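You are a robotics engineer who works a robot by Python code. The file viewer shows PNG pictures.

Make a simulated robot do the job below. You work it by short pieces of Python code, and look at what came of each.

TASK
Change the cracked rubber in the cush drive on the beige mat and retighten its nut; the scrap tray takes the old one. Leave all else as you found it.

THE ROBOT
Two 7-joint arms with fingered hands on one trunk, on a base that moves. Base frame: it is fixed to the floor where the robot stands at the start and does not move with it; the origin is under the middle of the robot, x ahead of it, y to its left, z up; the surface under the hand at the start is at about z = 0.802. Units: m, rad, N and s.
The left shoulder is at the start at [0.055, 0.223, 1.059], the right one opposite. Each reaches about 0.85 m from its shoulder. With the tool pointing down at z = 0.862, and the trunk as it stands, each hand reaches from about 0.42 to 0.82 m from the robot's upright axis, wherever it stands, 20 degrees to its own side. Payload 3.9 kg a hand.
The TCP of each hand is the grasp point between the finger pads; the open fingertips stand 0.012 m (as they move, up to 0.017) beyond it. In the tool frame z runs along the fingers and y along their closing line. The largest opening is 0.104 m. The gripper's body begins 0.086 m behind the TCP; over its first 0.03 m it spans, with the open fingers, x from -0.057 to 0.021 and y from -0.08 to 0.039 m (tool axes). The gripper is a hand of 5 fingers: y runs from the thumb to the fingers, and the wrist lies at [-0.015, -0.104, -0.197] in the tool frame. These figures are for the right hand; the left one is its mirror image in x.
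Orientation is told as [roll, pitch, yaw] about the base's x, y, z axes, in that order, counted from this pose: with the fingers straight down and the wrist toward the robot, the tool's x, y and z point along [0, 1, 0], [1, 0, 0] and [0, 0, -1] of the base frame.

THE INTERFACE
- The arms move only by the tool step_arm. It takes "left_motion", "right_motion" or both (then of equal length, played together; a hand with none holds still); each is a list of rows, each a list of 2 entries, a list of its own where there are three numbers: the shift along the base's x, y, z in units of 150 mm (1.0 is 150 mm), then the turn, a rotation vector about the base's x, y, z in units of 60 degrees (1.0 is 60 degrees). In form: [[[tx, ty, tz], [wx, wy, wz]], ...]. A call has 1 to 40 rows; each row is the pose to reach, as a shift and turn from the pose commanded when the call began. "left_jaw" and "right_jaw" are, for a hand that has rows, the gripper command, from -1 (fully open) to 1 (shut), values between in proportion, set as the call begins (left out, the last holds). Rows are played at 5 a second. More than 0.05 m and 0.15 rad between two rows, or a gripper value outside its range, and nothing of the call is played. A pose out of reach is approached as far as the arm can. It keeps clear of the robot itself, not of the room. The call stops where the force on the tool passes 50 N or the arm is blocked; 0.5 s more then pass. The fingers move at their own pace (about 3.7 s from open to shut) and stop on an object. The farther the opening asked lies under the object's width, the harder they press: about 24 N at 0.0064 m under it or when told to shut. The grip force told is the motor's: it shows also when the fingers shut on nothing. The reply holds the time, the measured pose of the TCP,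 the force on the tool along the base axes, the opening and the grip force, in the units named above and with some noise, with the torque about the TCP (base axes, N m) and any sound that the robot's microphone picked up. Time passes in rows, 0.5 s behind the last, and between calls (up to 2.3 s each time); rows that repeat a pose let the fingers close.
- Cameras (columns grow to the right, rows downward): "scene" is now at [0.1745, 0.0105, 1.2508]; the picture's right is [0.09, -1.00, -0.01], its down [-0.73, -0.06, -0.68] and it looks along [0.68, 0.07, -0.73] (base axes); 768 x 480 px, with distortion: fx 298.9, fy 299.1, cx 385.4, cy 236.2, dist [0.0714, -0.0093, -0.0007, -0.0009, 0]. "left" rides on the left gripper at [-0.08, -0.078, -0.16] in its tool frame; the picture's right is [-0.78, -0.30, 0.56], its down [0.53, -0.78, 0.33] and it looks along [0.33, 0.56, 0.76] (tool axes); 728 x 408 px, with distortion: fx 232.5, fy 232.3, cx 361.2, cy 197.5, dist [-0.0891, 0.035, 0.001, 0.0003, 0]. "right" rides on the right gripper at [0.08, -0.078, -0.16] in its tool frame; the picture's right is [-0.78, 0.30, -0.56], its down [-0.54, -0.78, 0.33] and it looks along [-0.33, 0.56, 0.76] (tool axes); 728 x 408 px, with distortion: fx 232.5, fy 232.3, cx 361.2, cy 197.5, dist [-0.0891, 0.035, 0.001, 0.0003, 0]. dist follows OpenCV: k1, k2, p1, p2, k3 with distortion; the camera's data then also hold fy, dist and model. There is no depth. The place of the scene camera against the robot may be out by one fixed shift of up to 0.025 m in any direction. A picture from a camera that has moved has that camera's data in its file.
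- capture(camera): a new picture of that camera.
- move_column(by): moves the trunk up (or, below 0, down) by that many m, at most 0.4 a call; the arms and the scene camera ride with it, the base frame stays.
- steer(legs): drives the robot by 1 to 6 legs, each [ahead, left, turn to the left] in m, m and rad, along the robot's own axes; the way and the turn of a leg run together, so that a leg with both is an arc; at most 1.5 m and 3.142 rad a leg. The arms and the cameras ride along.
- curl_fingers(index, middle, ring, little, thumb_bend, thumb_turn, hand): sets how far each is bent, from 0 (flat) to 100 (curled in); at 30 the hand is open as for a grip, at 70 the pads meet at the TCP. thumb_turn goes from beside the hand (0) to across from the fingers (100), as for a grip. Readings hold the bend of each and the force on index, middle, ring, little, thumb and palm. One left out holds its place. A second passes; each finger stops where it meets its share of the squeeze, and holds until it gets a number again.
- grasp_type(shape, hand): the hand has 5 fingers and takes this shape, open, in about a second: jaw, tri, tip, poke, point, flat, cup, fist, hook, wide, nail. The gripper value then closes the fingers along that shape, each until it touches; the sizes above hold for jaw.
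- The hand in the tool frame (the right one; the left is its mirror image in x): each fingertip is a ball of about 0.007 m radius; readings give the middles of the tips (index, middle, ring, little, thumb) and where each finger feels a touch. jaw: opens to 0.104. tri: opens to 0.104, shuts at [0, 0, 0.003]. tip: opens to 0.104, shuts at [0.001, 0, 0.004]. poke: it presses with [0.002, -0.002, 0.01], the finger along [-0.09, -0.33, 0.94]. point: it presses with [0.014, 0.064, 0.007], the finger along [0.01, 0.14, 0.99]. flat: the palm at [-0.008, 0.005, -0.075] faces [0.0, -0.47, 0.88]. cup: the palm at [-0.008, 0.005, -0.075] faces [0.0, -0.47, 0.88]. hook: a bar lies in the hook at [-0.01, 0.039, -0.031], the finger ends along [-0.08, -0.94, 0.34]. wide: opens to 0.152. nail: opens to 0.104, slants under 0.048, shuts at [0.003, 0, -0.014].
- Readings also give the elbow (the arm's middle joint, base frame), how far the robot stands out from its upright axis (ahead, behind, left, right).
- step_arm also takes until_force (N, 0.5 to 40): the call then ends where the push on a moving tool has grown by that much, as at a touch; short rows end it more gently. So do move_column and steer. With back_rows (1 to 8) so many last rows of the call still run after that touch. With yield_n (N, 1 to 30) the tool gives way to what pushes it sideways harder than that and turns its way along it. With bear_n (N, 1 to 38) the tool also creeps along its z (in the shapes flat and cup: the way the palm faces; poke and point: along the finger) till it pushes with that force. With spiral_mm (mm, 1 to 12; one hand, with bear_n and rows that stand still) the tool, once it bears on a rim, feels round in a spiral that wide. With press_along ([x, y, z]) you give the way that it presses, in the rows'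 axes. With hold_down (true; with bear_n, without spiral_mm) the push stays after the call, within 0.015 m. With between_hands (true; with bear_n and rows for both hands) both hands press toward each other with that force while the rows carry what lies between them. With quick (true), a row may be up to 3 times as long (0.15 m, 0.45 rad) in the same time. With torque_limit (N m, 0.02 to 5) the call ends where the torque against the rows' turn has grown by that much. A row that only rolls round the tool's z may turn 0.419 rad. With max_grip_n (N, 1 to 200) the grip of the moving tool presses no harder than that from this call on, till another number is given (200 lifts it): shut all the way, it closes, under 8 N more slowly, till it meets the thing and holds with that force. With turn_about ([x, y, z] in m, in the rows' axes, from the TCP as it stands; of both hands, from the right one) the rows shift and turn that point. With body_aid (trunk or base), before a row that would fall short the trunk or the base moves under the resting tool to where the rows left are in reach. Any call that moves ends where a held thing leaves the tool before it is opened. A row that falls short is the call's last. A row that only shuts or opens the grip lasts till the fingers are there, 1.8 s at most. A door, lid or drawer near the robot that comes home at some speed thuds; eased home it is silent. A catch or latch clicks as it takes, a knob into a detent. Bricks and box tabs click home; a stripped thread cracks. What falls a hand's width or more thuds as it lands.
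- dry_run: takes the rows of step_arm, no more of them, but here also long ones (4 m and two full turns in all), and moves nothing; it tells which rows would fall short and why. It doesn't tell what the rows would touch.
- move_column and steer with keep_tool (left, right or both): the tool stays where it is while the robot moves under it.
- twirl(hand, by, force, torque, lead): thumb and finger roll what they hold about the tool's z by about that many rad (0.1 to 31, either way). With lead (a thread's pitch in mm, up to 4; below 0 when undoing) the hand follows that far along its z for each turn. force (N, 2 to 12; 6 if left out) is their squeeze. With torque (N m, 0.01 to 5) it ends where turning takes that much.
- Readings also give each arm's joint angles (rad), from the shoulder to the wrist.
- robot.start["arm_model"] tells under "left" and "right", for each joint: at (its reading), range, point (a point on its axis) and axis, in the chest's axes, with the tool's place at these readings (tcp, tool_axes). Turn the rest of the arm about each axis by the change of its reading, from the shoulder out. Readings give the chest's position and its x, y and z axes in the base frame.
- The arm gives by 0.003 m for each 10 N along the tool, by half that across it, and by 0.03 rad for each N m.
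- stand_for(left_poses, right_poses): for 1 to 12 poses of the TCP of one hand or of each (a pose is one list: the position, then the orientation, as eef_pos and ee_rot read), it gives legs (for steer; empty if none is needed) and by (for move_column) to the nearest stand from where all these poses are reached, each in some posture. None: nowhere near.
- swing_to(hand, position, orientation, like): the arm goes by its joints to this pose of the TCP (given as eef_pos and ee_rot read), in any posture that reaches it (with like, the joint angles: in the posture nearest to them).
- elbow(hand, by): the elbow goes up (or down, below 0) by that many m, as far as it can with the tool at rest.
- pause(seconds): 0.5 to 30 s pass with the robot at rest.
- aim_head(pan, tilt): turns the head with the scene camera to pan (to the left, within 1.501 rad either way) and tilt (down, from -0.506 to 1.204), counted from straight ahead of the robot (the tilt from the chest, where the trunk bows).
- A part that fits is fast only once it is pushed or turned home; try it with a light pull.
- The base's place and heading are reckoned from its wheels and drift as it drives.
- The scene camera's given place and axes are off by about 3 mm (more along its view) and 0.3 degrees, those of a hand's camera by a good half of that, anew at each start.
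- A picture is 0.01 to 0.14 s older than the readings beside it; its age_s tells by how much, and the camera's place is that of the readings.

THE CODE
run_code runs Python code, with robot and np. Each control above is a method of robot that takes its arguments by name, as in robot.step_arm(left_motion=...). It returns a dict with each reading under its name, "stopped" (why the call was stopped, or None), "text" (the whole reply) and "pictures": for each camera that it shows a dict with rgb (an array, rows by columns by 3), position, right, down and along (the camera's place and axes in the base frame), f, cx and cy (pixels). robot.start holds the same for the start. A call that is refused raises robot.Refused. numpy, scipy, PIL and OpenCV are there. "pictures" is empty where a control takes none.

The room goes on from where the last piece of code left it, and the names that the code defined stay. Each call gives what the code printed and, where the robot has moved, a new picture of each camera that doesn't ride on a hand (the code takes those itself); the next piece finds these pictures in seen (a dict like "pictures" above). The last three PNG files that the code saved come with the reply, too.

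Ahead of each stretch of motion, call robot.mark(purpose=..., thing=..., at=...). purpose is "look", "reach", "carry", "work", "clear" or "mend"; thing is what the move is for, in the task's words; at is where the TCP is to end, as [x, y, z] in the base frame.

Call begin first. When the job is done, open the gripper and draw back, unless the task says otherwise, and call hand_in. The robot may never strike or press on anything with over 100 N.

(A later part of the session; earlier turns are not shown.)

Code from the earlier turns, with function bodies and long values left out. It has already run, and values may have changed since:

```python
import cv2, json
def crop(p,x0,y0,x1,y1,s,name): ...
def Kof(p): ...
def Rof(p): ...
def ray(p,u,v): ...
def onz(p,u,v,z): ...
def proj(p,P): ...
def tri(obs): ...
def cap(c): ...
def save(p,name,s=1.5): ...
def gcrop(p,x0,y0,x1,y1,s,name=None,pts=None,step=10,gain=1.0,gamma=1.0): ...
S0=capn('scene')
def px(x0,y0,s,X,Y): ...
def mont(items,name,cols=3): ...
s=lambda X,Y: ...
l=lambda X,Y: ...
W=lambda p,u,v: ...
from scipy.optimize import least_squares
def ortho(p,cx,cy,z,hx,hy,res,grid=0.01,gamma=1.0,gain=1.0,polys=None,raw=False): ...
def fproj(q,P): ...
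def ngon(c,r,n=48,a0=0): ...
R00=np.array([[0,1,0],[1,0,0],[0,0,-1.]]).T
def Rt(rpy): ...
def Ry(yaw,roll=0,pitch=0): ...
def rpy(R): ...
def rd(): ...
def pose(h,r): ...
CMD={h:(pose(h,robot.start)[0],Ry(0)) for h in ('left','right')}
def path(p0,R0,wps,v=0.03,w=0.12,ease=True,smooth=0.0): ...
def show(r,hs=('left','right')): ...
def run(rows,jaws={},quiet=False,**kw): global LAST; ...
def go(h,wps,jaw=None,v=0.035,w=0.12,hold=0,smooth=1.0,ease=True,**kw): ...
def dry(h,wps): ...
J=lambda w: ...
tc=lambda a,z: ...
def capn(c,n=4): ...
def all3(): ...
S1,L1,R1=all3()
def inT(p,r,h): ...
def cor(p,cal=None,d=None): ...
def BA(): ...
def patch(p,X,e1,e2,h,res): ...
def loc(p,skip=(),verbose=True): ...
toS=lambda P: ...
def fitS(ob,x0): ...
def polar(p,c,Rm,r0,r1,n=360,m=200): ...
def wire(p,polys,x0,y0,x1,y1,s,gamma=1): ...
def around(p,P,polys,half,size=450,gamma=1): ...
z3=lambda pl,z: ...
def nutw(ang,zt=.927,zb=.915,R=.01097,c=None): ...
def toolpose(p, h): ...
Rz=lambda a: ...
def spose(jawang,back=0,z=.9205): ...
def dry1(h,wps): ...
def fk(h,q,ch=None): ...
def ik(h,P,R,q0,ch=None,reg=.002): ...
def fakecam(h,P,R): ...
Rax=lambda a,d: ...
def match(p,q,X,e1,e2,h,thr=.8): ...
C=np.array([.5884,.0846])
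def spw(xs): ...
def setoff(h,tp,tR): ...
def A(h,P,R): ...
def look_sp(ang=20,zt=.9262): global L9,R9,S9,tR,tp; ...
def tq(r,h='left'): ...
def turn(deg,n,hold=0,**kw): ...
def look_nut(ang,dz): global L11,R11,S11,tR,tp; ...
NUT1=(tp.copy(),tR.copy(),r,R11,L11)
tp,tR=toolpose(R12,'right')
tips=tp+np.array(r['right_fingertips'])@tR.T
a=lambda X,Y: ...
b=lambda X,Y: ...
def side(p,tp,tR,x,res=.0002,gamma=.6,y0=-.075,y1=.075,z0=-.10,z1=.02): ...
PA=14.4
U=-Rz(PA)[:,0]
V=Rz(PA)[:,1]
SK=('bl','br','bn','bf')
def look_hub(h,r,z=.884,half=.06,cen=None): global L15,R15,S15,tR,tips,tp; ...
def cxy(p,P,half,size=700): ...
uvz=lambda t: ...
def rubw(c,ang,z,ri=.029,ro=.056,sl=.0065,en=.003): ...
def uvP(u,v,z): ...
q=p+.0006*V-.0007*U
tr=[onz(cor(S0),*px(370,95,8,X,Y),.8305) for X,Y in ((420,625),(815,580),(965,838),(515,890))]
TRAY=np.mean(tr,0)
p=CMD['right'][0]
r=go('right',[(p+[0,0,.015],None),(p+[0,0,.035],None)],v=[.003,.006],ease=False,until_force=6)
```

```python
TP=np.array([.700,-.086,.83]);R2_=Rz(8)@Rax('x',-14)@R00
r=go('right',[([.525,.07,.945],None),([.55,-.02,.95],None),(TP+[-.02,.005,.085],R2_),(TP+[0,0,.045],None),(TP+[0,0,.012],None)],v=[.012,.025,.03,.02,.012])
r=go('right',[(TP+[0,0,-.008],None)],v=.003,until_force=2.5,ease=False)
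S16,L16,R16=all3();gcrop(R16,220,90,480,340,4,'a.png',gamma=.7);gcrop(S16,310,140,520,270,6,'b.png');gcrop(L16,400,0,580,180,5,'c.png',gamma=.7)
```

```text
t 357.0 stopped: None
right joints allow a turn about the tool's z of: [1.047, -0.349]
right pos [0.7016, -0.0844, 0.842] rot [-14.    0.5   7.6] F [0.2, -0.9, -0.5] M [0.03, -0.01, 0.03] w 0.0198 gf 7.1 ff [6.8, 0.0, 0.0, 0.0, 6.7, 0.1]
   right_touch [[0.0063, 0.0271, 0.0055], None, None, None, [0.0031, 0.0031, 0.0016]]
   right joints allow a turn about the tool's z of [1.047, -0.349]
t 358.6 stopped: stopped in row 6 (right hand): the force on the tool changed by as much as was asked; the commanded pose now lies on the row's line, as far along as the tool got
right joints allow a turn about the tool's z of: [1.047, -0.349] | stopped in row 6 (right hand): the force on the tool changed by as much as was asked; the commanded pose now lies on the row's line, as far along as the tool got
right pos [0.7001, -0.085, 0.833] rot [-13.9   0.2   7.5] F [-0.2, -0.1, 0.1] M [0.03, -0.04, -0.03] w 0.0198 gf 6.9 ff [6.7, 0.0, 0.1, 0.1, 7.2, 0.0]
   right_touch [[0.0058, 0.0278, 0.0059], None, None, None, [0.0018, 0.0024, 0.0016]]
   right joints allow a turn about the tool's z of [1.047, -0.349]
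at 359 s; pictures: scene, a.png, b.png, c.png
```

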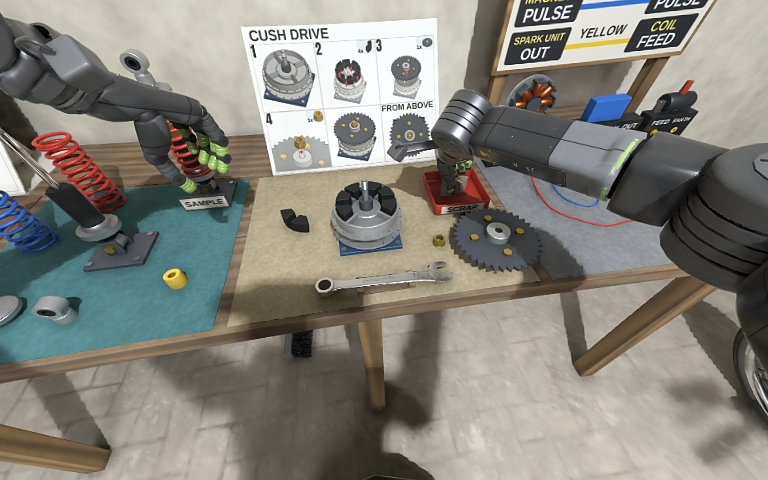

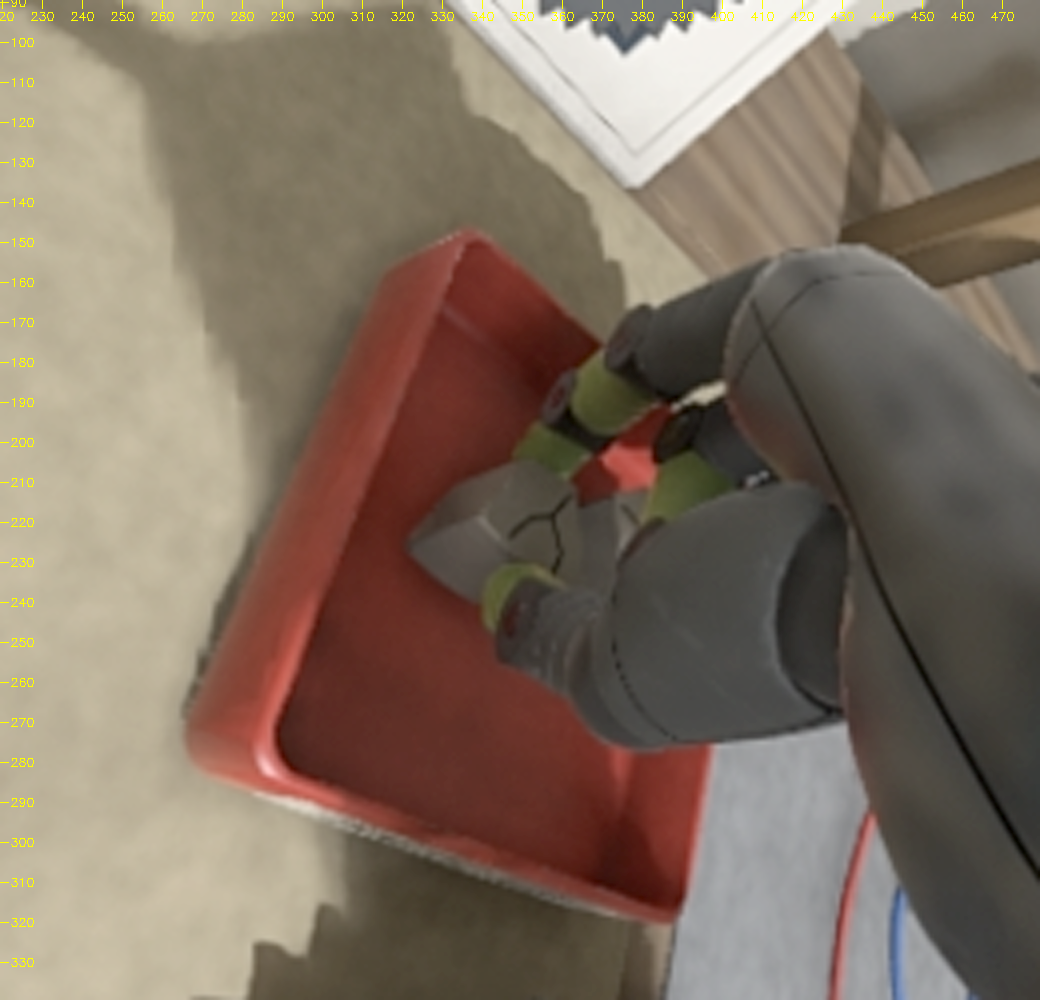

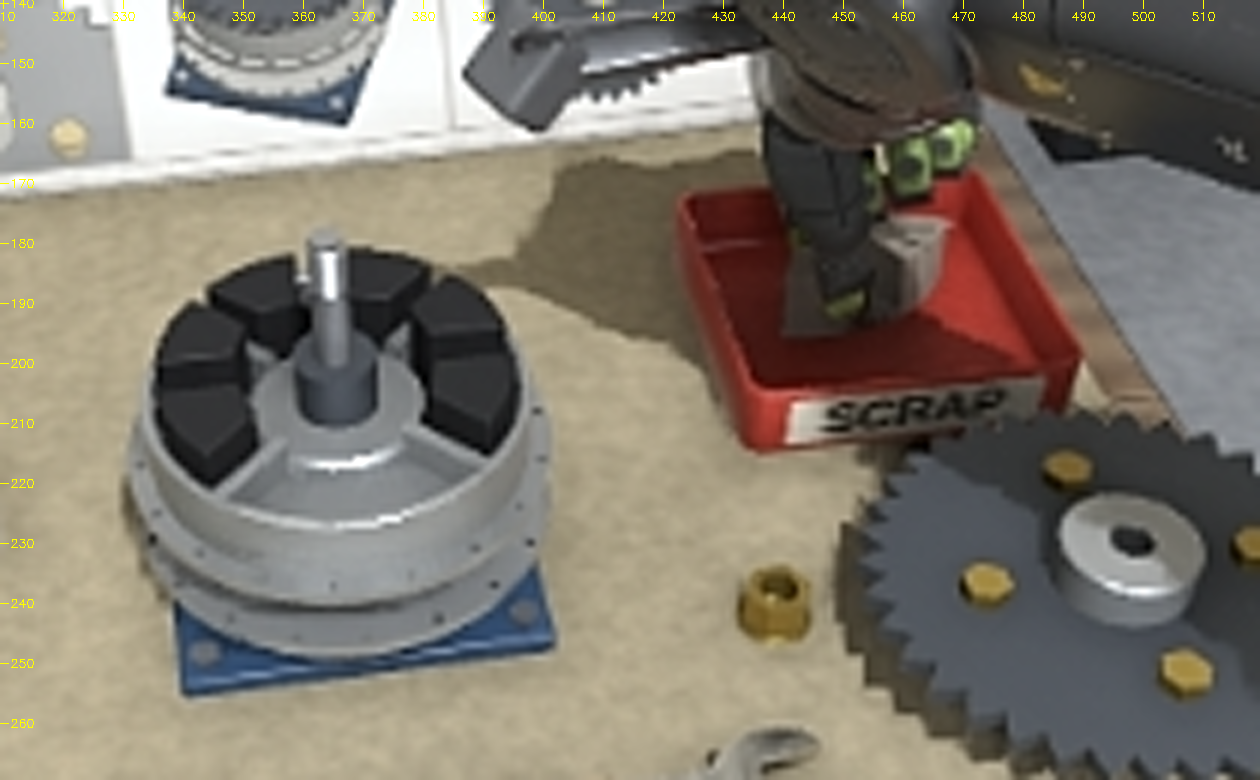

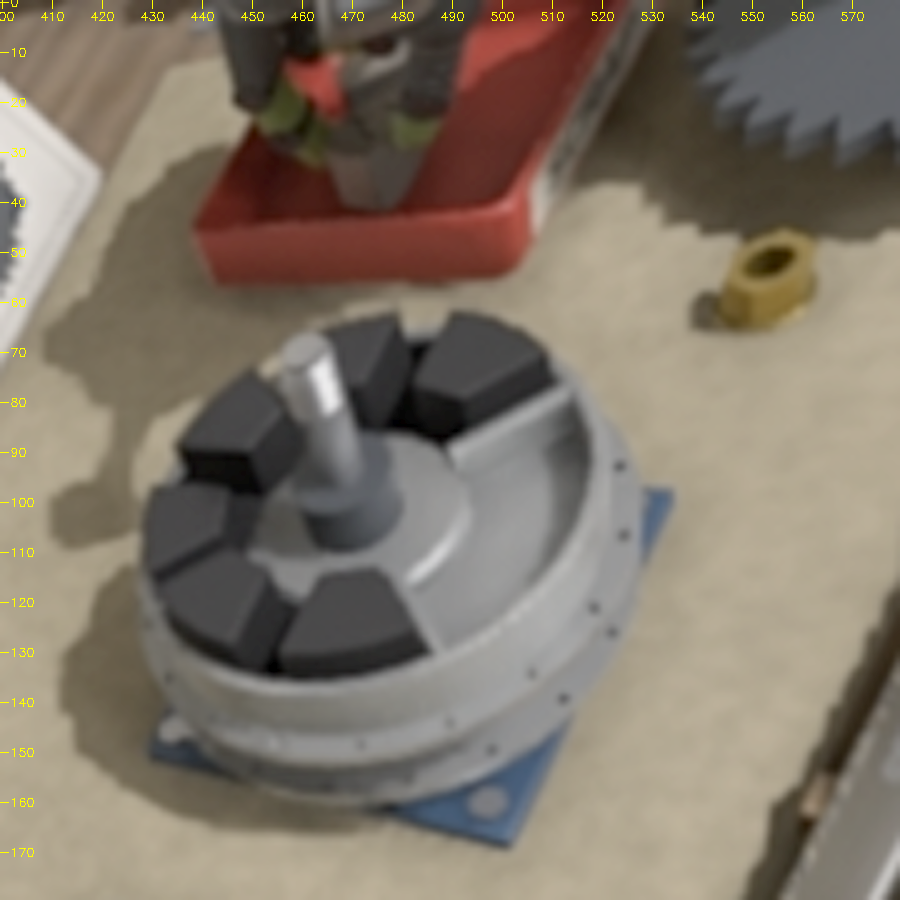

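```python
r=go('right',[(CMD['right'][0]+[0,0,-.0015],None)],quiet=True)
PK=(np.array([.565,-.17,.97]),Ry(20))
robot.mark(purpose='clear',thing='cracked rubber',at=list(map(float,PK[0])))
r=robot.curl_fingers(index=47,thumb_bend=64,hand='right')
p=CMD['right'][0]
r=go('right',[(p+[0,0,.03],None),(p+[-.01,-.005,.08],None),PK],v=[.012,.025,.03],max_grip_n=200)
S16,L16,R16=all3()
for p in (S16,L16,R16): loc(p,skip=SK)
def rubsil(q,c,ang,z0,z1,shape,x0,y0,s,**k):
    m=np.zeros(shape,np.uint8)
    for top,bot in zip(rubw(c,ang,z1,**k),rubw(c,ang,z0,**k)):
        T=(fproj(q,np.array(top))-[x0,y0]+.5)*s-.5;B=(fproj(q,np.array(bot))-[x0,y0]+.5)*s-.5
        for pl in [T,B]+[np.array([T[i],T[i-1],B[i-1],B[i]]) for i in range(len(T))]: cv2.fillPoly(m,[(pl*16).round().astype(np.int32)],255,8,4)
    return m
NC=np.array([.6285,.2215]);NA=-24.3
W_=rubw(NC,NA,.824)+rubw(NC,NA,.801)
mont([around(p,[.59,.235,.815],W_,.045,600,.5) for p in (NUT1[3],L16,S16,R1)],'a.png',2);gcrop(S16,310,140,520,270,5,'b.png');save(R16,'c.png',1.5)
```

```text
t 363.2 stopped: None
right joints allow a turn about the tool's z of: [2.618, -0.349]
right pos [0.5634, -0.1735, 0.9709] rot [ 0.  -0.1 20.3] F [0.1, 0.2, -0.2] M [0.0, 0.02, 0.02] w 0.0382 gf 0.1 ff [0.0, 0.1, 0.1, 0.1, 0.0, 0.1]
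   right joints allow a turn about the tool's z of [2.618, -0.349]
scene [ 0.0001  0.     -0.0001 -0.0001 -0.0001 -0.0002] {'basebolt_l': 0.1, 'basebolt_r': 0.1, 'mat_nl': 0.0, 'mat_nr': 0.1, 'card0': 0.1, 'card1': 0.0, 'card2': 0.0, 'card3': 0.0, 'card5': 0.1}
left [-0.0001  0.0004  0.0002 -0.0006 -0.0007  0.0001] {'basebolt_l': 0.3, 'mat_nl': 0.2, 'card0': 0.1, 'card1': 0.0, 'card2': 0.3, 'card5': 0.1}
right [ 0.0004  0.0003  0.0007  0.0003  0.003  -0.0009] {'basebolt_r': 0.3, 'mat_nr': 0.2, 'card0': 0.2}
at 363 s; pictures: scene, a.png, b.png, c.png
```

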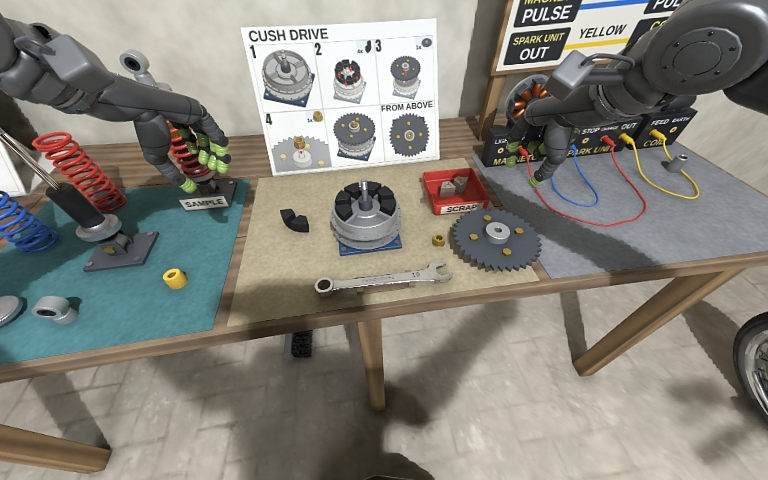

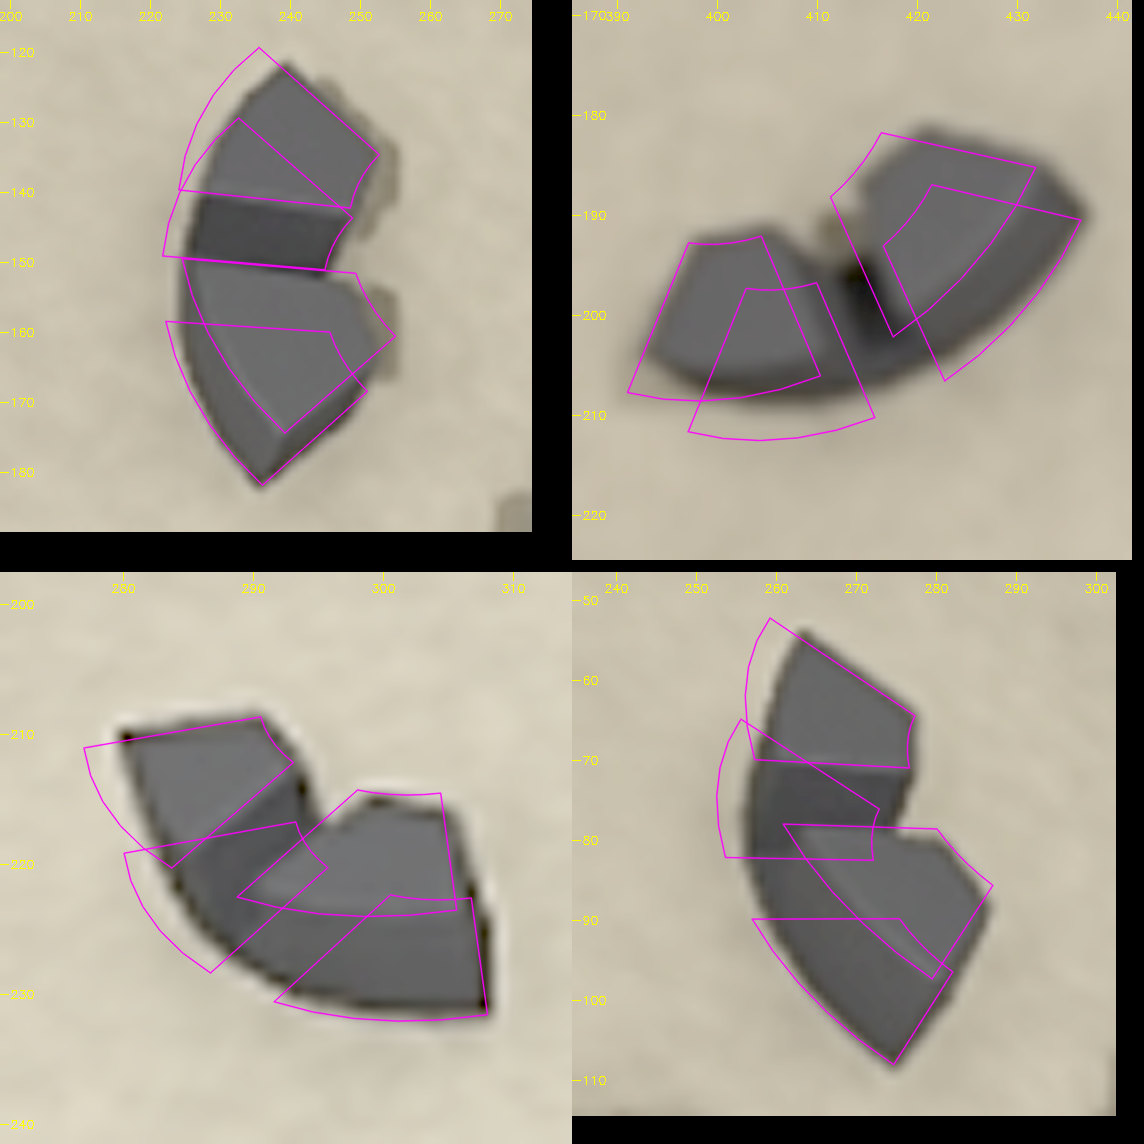

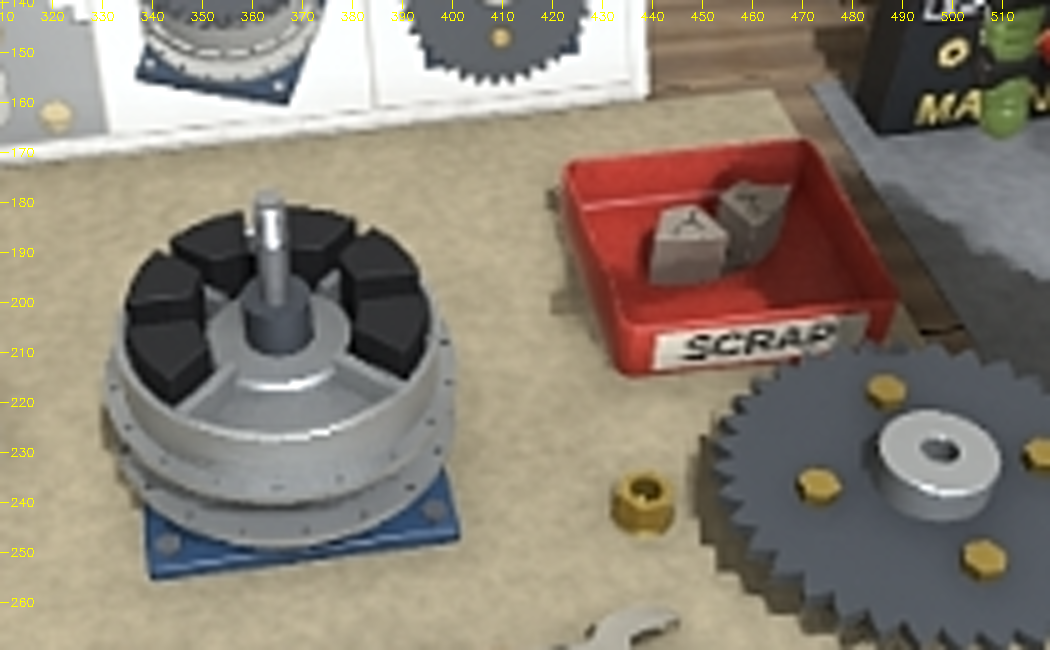

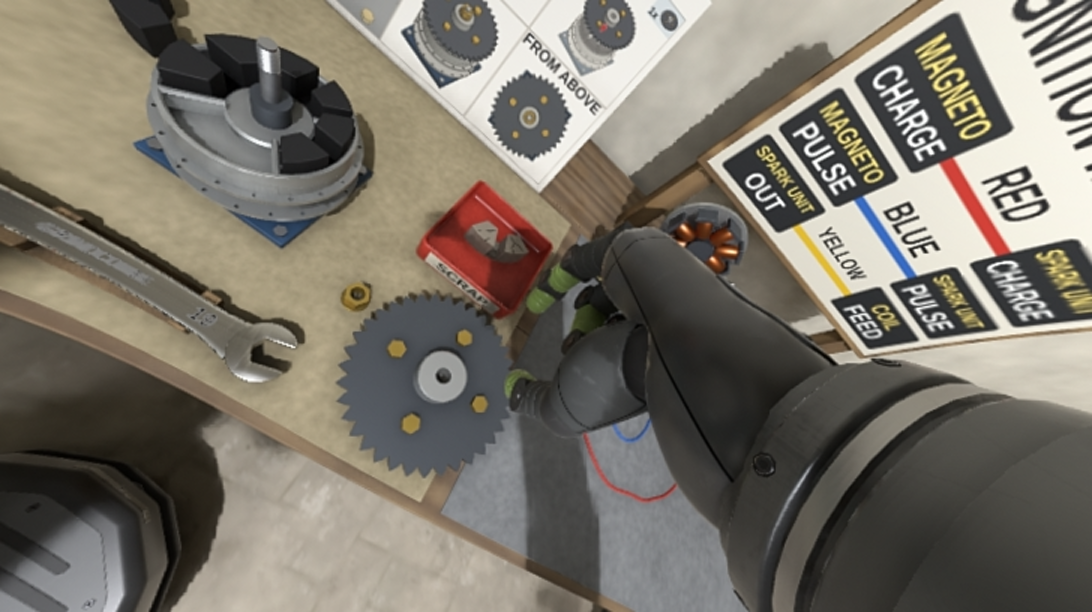

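```python
from scipy.optimize import minimize
def rubpr(ri,ro,sl,en,h):
    L=rubw((0,0),0,0,ri,ro,sl,en);web=[L[0][0],L[0][-1],L[1][-1],L[1][0]]
    return [(np.array(l)+[0,0,h],np.array(l)) for l in L]+[(np.array(web)+[0,0,.003],np.array(web))]
def sil(q,prs,t,R,shape,x0,y0,s):
    m=np.zeros(shape,np.uint8)
    for top,bot in prs:
        T=(fproj(q,t+top@R.T)-[x0,y0]+.5)*s-.5;B=(fproj(q,t+bot@R.T)-[x0,y0]+.5)*s-.5
        for pl in [T,B]+[np.array([T[i],T[i-1],B[i-1],B[i]]) for i in range(len(T))]: cv2.fillPoly(m,[(pl*16).round().astype(np.int32)],255,8,4)
    return cv2.GaussianBlur(m.astype(np.float32)/255,(0,0),3)
VW=[]
for p in (NUT1[3],L16,S16,R1):
    u,v=fproj(cor(p),[.59,.235,.812])[0].astype(int);x0,y0=u-40,v-40;s=6
    g=cv2.resize(p['rgb'][y0:y0+80,x0:x0+80,0],None,fx=s,fy=s,interpolation=cv2.INTER_CUBIC).astype(np.float32);bg=np.median(g)
    VW.append((cor(p),cv2.GaussianBlur((g<(bg+35)/2*.95).astype(np.float32),(0,0),3),x0,y0,s))
def res(x):
    prs=rubpr(*x[3:8]*.001);return np.concatenate([(sil(q,prs,np.array([x[0]*.001,x[1]*.001,.801]),Rz(x[2]),m.shape,x0,y0,s)-m)[::3,::3].ravel() for q,m,x0,y0,s in VW])
def jac(x):
    return np.array([(res(x+d)-res(x-d))/.6 for d in np.eye(len(x))*.3]).T
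s_=least_squares(res,[629,219,-28,29,55,6.5,3,23],jac=jac,max_nfev=25);print(s_.x,s_.cost)
NC=s_.x[:2]*.001;NA=s_.x[2];RD=dict(zip(('ri','ro','sl','en'),s_.x[3:7]*.001));RH=s_.x[7]*.001
W_=rubw(NC,NA,.801+RH,**RD)+rubw(NC,NA,.801,**RD)
mont([around(p,[.59,.235,.815],W_,.045,500,.5) for p in (NUT1[3],L16,S16,R1)],'a.png',2)
W_=sum([rubw(C,PA+a,.884,**RD) for a in (90,180,270)],[])+rubw(C,PA,.870,**RD)
mont([around(p,[*C,.875],W_,.075,700,.6) for p in (R16,L16,S16)],'b.png',2)
```

```text
[628.279  216.3692 -28.7214  30.3331  55.6429   5.6162   2.8538  23.3141] 685.36163
at 363 s; pictures: a.png, b.png
```

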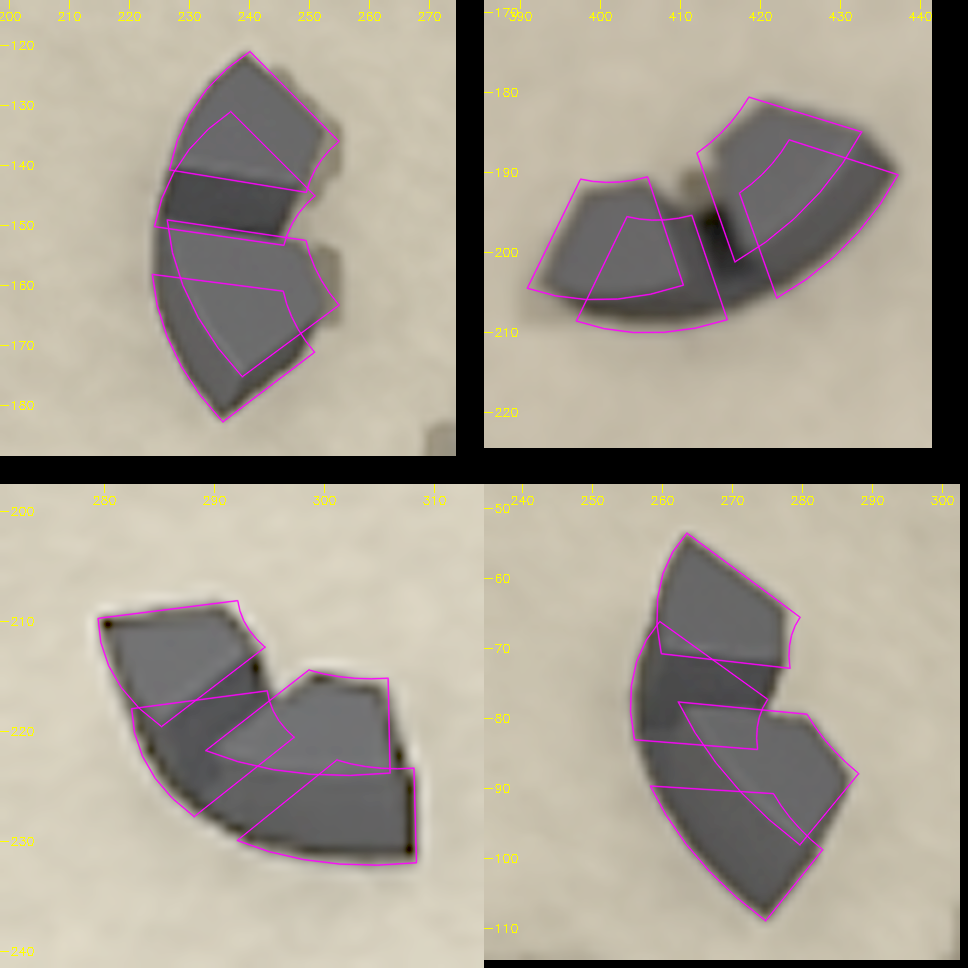

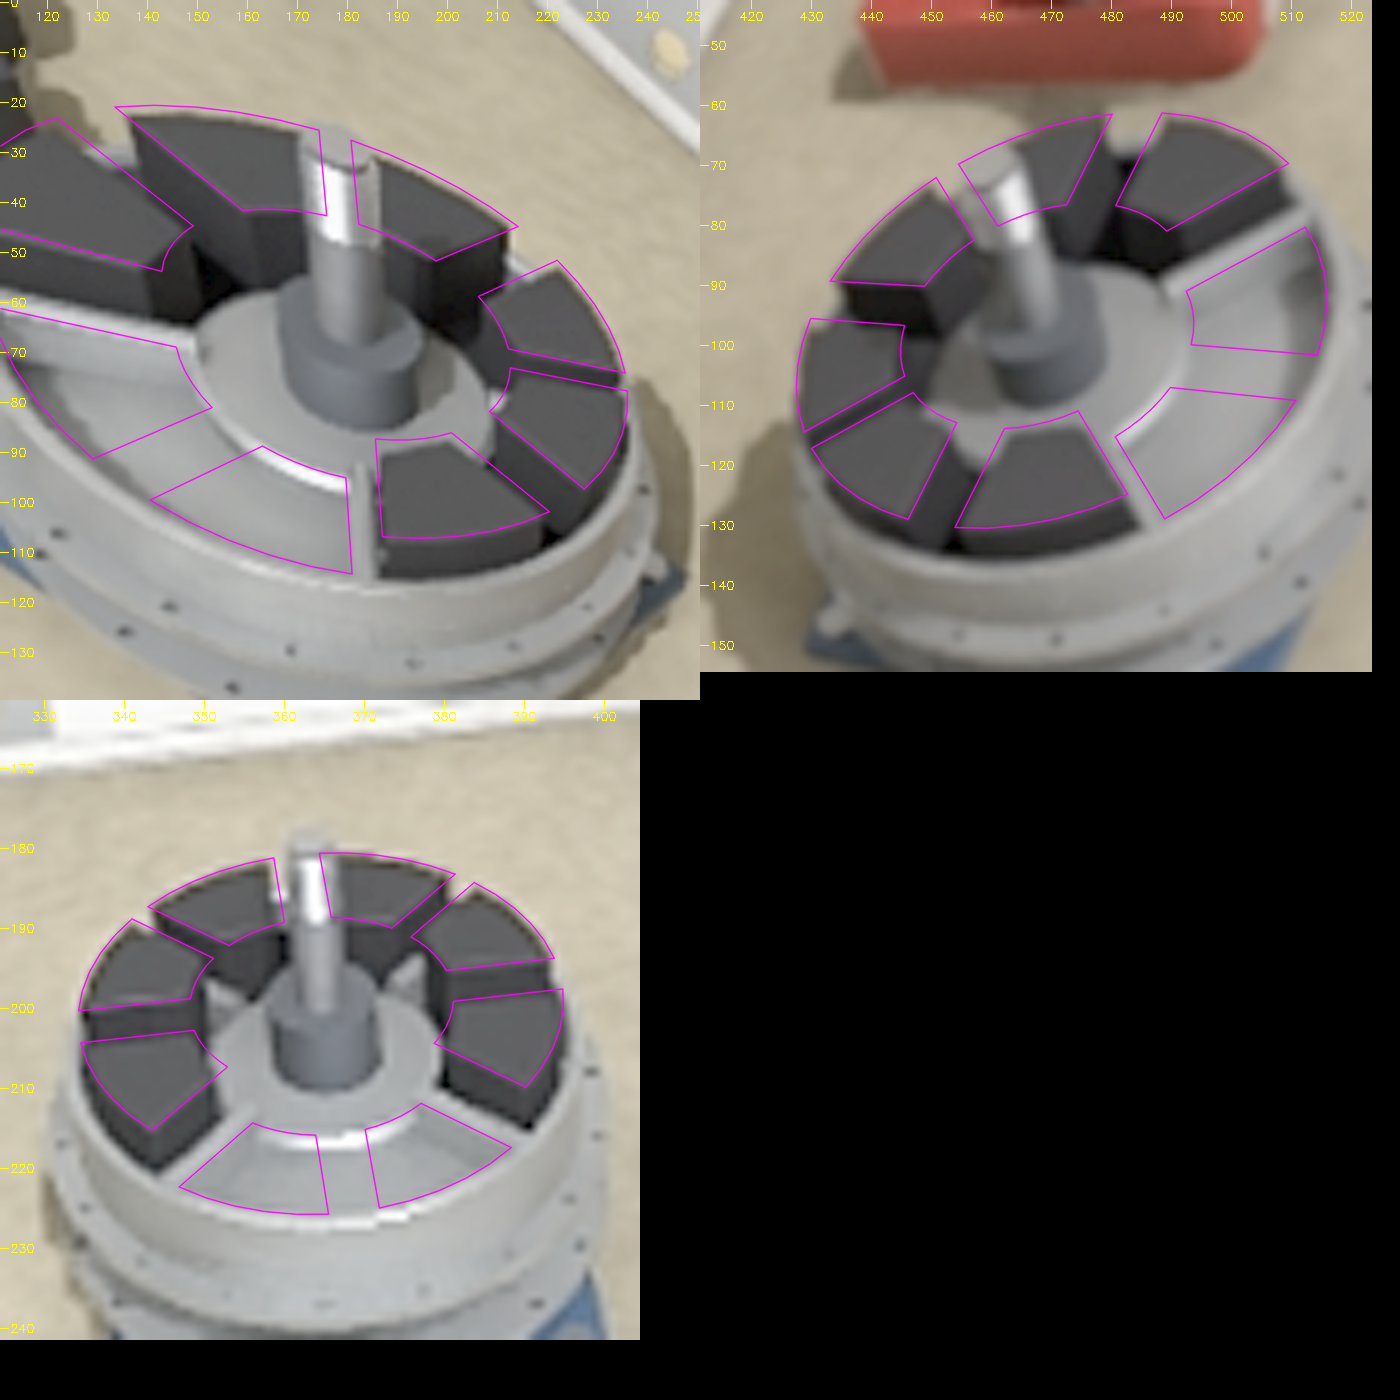

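```python
RD=dict(ri=.0305,ro=.055,sl=.0063,en=.0036)
RGr=Rz(-25)@Rax('y',-4)@Rz(2.4)@R00   # tool in the rubber's frame
itL=np.array([-.006,.0315,.0045])
PGr=Rz(-25)@np.array([-.0252,0,.0175])-RGr@itL
gp=lambda c,a,z:(np.array([c[0],c[1],z])+Rz(a)@PGr,Rz(a)@RGr)
P1,R1_=gp(NC,NA,.801);P2,R2_=gp(C,PA,.861);print(P1,P2)
dry('left',[(P1+[0,0,.05],R1_),(P1,R1_),(P1+[0,0,.13],R1_),(P2+[0,0,.07],R2_),(P2,R2_)])
q,e=ik('left',P1,R1_,LAST['left_joint angles']);print(fk('left',q)[2][3:],e)
robot.mark(purpose='reach',thing='new rubber',at=list(map(float,P1)))
r=robot.grasp_type(shape='tip',hand='left')
r=robot.curl_fingers(index=47,thumb_bend=66,hand='left')
r=go('left',[(P1+[0,0,.07],R1_),(P1+[0,0,.02],R1_)],v=[.025,.012],hold=2,max_grip_n=14)
def look_new(r,c,a,z,cen,half=.05):
    global S15,L15,R15,tp,tR,tips
    S15,L15,R15=all3()
    for p in (S15,L15,R15): loc(p,skip=SK)
    tp,tR=toolpose(L15,'left');tips=(tp+np.array(r['left_fingertips'])@tR.T)[[0,4]];print('tool',tp,np.degrees(rpy(tR)))
    print('tips in lobe frame',[(Rz(a-25).T@(t-[c[0],c[1],z])) for t in tips])
    W_=rubw(c,a,z+.023,**RD)
    mont([around(p,cen,W_,half,700,.55) for p in (L15,S15,R15)],'a.png',2)
look_new(r,NC,NA,.801,[.59,.24,.82])
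```

```text
[0.5982 0.2652 0.8208] [0.5331 0.0997 0.8808]
every row is in reach
left fingertips at the last pose, as now bent (base frame): [[0.556, 0.091, 0.878], [0.559, 0.108, 0.878], [0.561, 0.125, 0.882], [0.564, 0.139, 0.894], [0.507, 0.105, 0.875]]
[[0.2551 0.4785 1.0095]
 [0.351  0.4549 1.0075]
 [0.5367 0.3669 1.0102]
 [0.5591 0.3387 0.9687]] 5.715025351877323e-05
t 368.5 stopped: None
left joints allow a turn about the tool's z of: [1.396, -3.665]
left pos [0.5959, 0.2671, 0.8396] rot [ -0.1  -3.6 -51.7] F [0.3, 0.1, -0.7] M [0.01, -0.02, -0.01] w 0.0516 gf 0.1 ff [0.1, 0.0, 0.0, 0.1, 0.1, 0.0]
   left_mean force [-0.16, -0.12, 0.1]
   left joints allow a turn about the tool's z of [1.396, -3.665]
scene [-0.     -0.0001  0.     -0.0001 -0.0001 -0.0002] {'basebolt_l': 0.1, 'basebolt_r': 0.1, 'mat_nl': 0.0, 'mat_nr': 0.1, 'card0': 0.1, 'card1': 0.0, 'card2': 0.0, 'card3': 0.0, 'card5': 0.0}
left [-0.0002  0.0003 -0.0004  0.0001 -0.0019 -0.0004] {'card0': 0.2, 'card1': 0.3, 'card3': 0.2}
right [ 0.0005  0.0002  0.0008  0.0004  0.0028 -0.0011] {'basebolt_r': 0.3, 'mat_nr': 0.2, 'card0': 0.1}
tool [0.5962 0.267  0.8411] [ -0.0636  -3.7097 -51.668 ]
tips in lobe frame [array([-0.0066,  0.    ,  0.0385]), array([-0.0732, -0.0024,  0.0351])]
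at 369 s; pictures: scene, a.png
```

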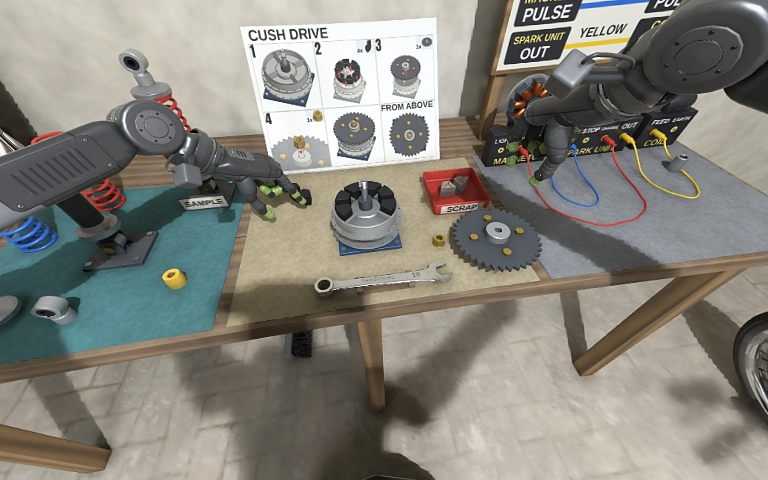

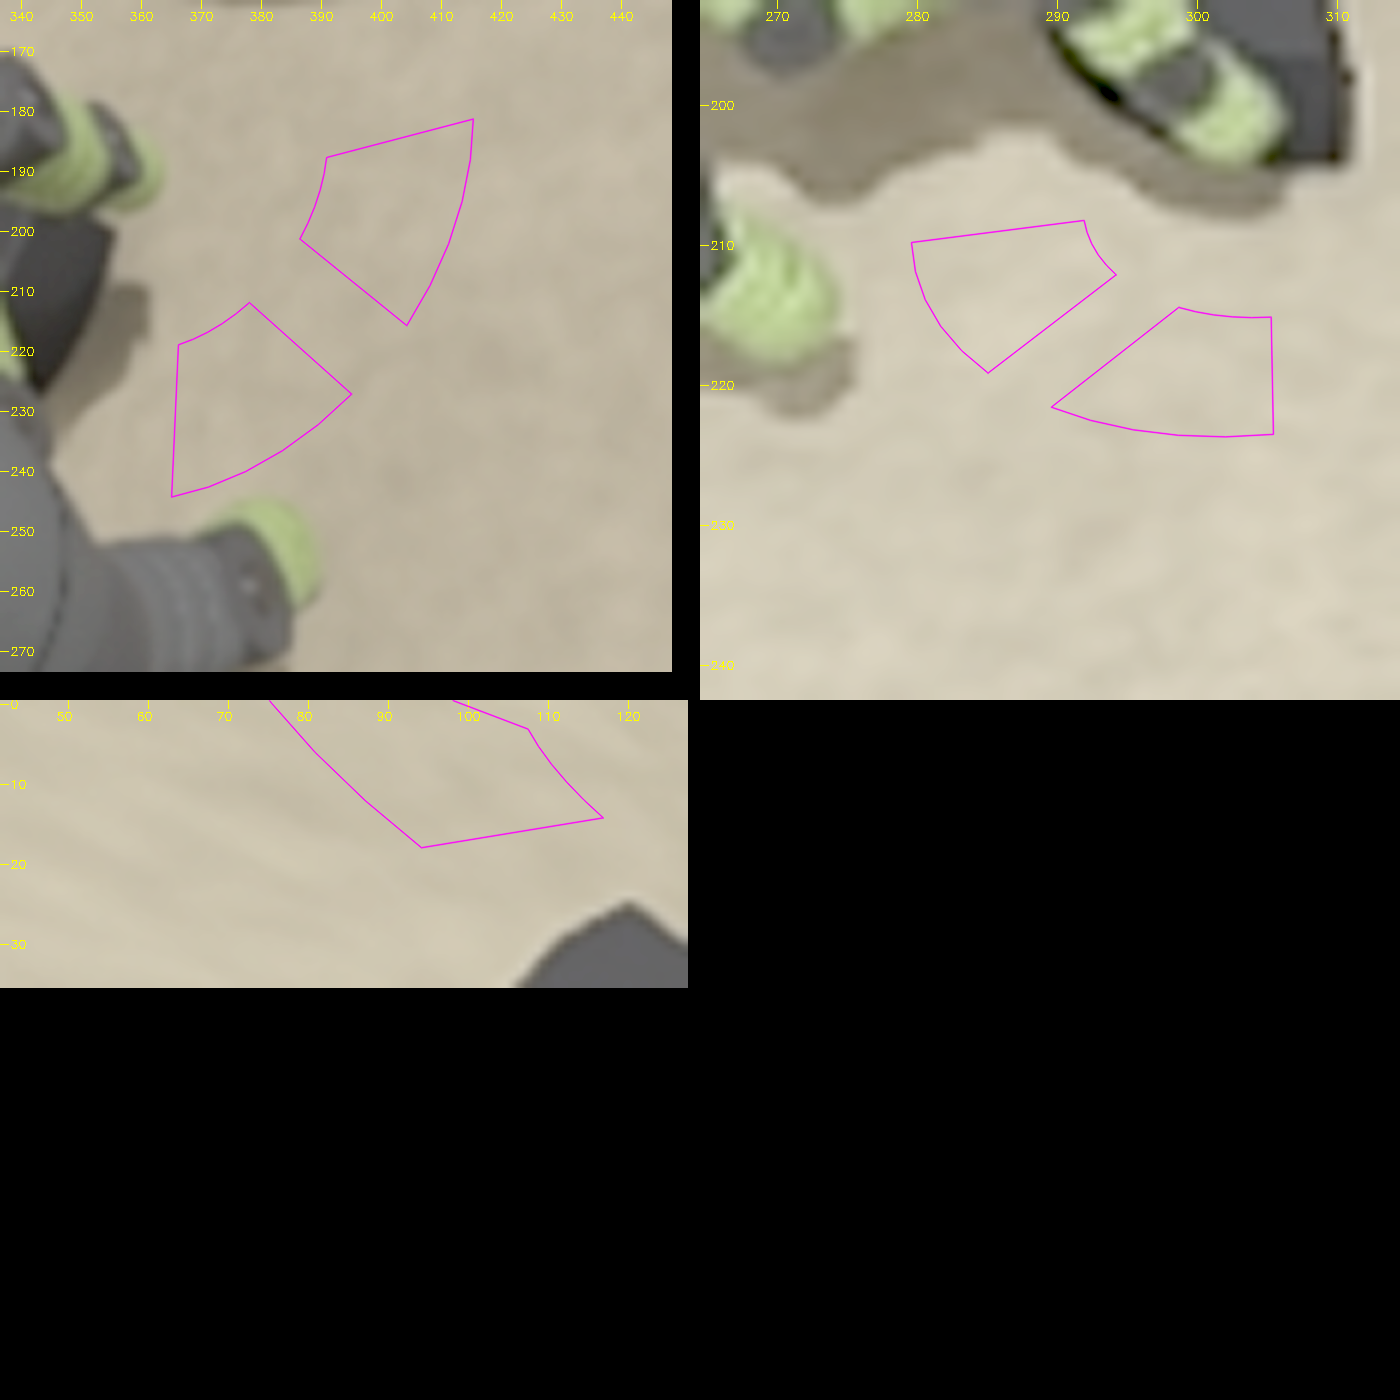

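```python
print(r['text'])
save(L15,'a.png',2);gcrop(S15,220,130,420,270,6,'b.png',gamma=.7);gcrop(R15,60,0,330,170,4,'c.png',gamma=.7)
```

```text
time_s: 368.5
left_eef_pos: [0.5959, 0.2671, 0.8396]
left_ee_rot: [-0.001, -0.063, -0.903]
left_force: [0.3, 0.1, -0.7]
left_mean force: [-0.16, -0.12, 0.1]
left_moment: [0.01, -0.02, -0.01]
left_width: 0.0516
left_gripper_force: 0.1
left_shape: fingers
left_bend: [33.0, 93.0, 95.0, 96.0, 67.0, 98.0]
left_finger forces: [0.1, 0.0, 0.0, 0.1, 0.1, 0.0]
left_fingertips: [[-0.006, 0.0528, 0.005], [0.0092, -0.0039, -0.0474], [0.0246, -0.0066, -0.0555], [0.0372, -0.0081, -0.0621], [-0.006, -0.0139, 0.0041]]
left_joint angles: [1.546, 0.97, -1.375, 1.436, 1.813, -0.97, -0.553]
left_elbow: [0.2522, 0.4827, 1.0267]
right_eef_pos: [0.5636, -0.1736, 0.9708]
right_ee_rot: [0.0, -0.001, 0.352]
right_force: [1.1, -0.7, -0.6]
right_mean force: [-0.43, -0.41, -0.52]
right_moment: [0.02, 0.02, 0.0]
right_width: 0.0382
right_gripper_force: 0.0
right_shape: fingers
right_bend: [47.0, 93.0, 95.0, 96.0, 63.0, 100.0]
right_finger forces: [0.0, 0.0, 0.1, 0.0, 0.1, 0.0]
right_fingertips: [[0.0059, 0.0368, 0.0038], [-0.0088, -0.0032, -0.0469], [-0.0246, -0.0074, -0.0549], [-0.0371, -0.0089, -0.0619], [0.0004, -0.0167, 0.0032]]
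right_joint angles: [1.909, 0.84, -1.461, 1.78, -1.773, 1.25, -2.51]
right_elbow: [0.2844, -0.4533, 1.1031]
left joints allow a turn about the tool's z of: [1.396, -3.665]
trunk travel left (down, up): [-0.182, 0.21]
robot x, y, heading: [0.0013, 0.001, 0.005]
stands out: [0.657, 0.421, 0.551, 0.523]
chest position: [0.0173, 0.0005, 1.0636]
chest axes: [[0.9872, -0.0001, -0.1594], [0.0, 1.0, -0.0004], [0.1594, 0.0004, 0.9872]]
head pan, tilt: [0.093, 0.661]
at 369 s; pictures: a.png, b.png, c.png
```

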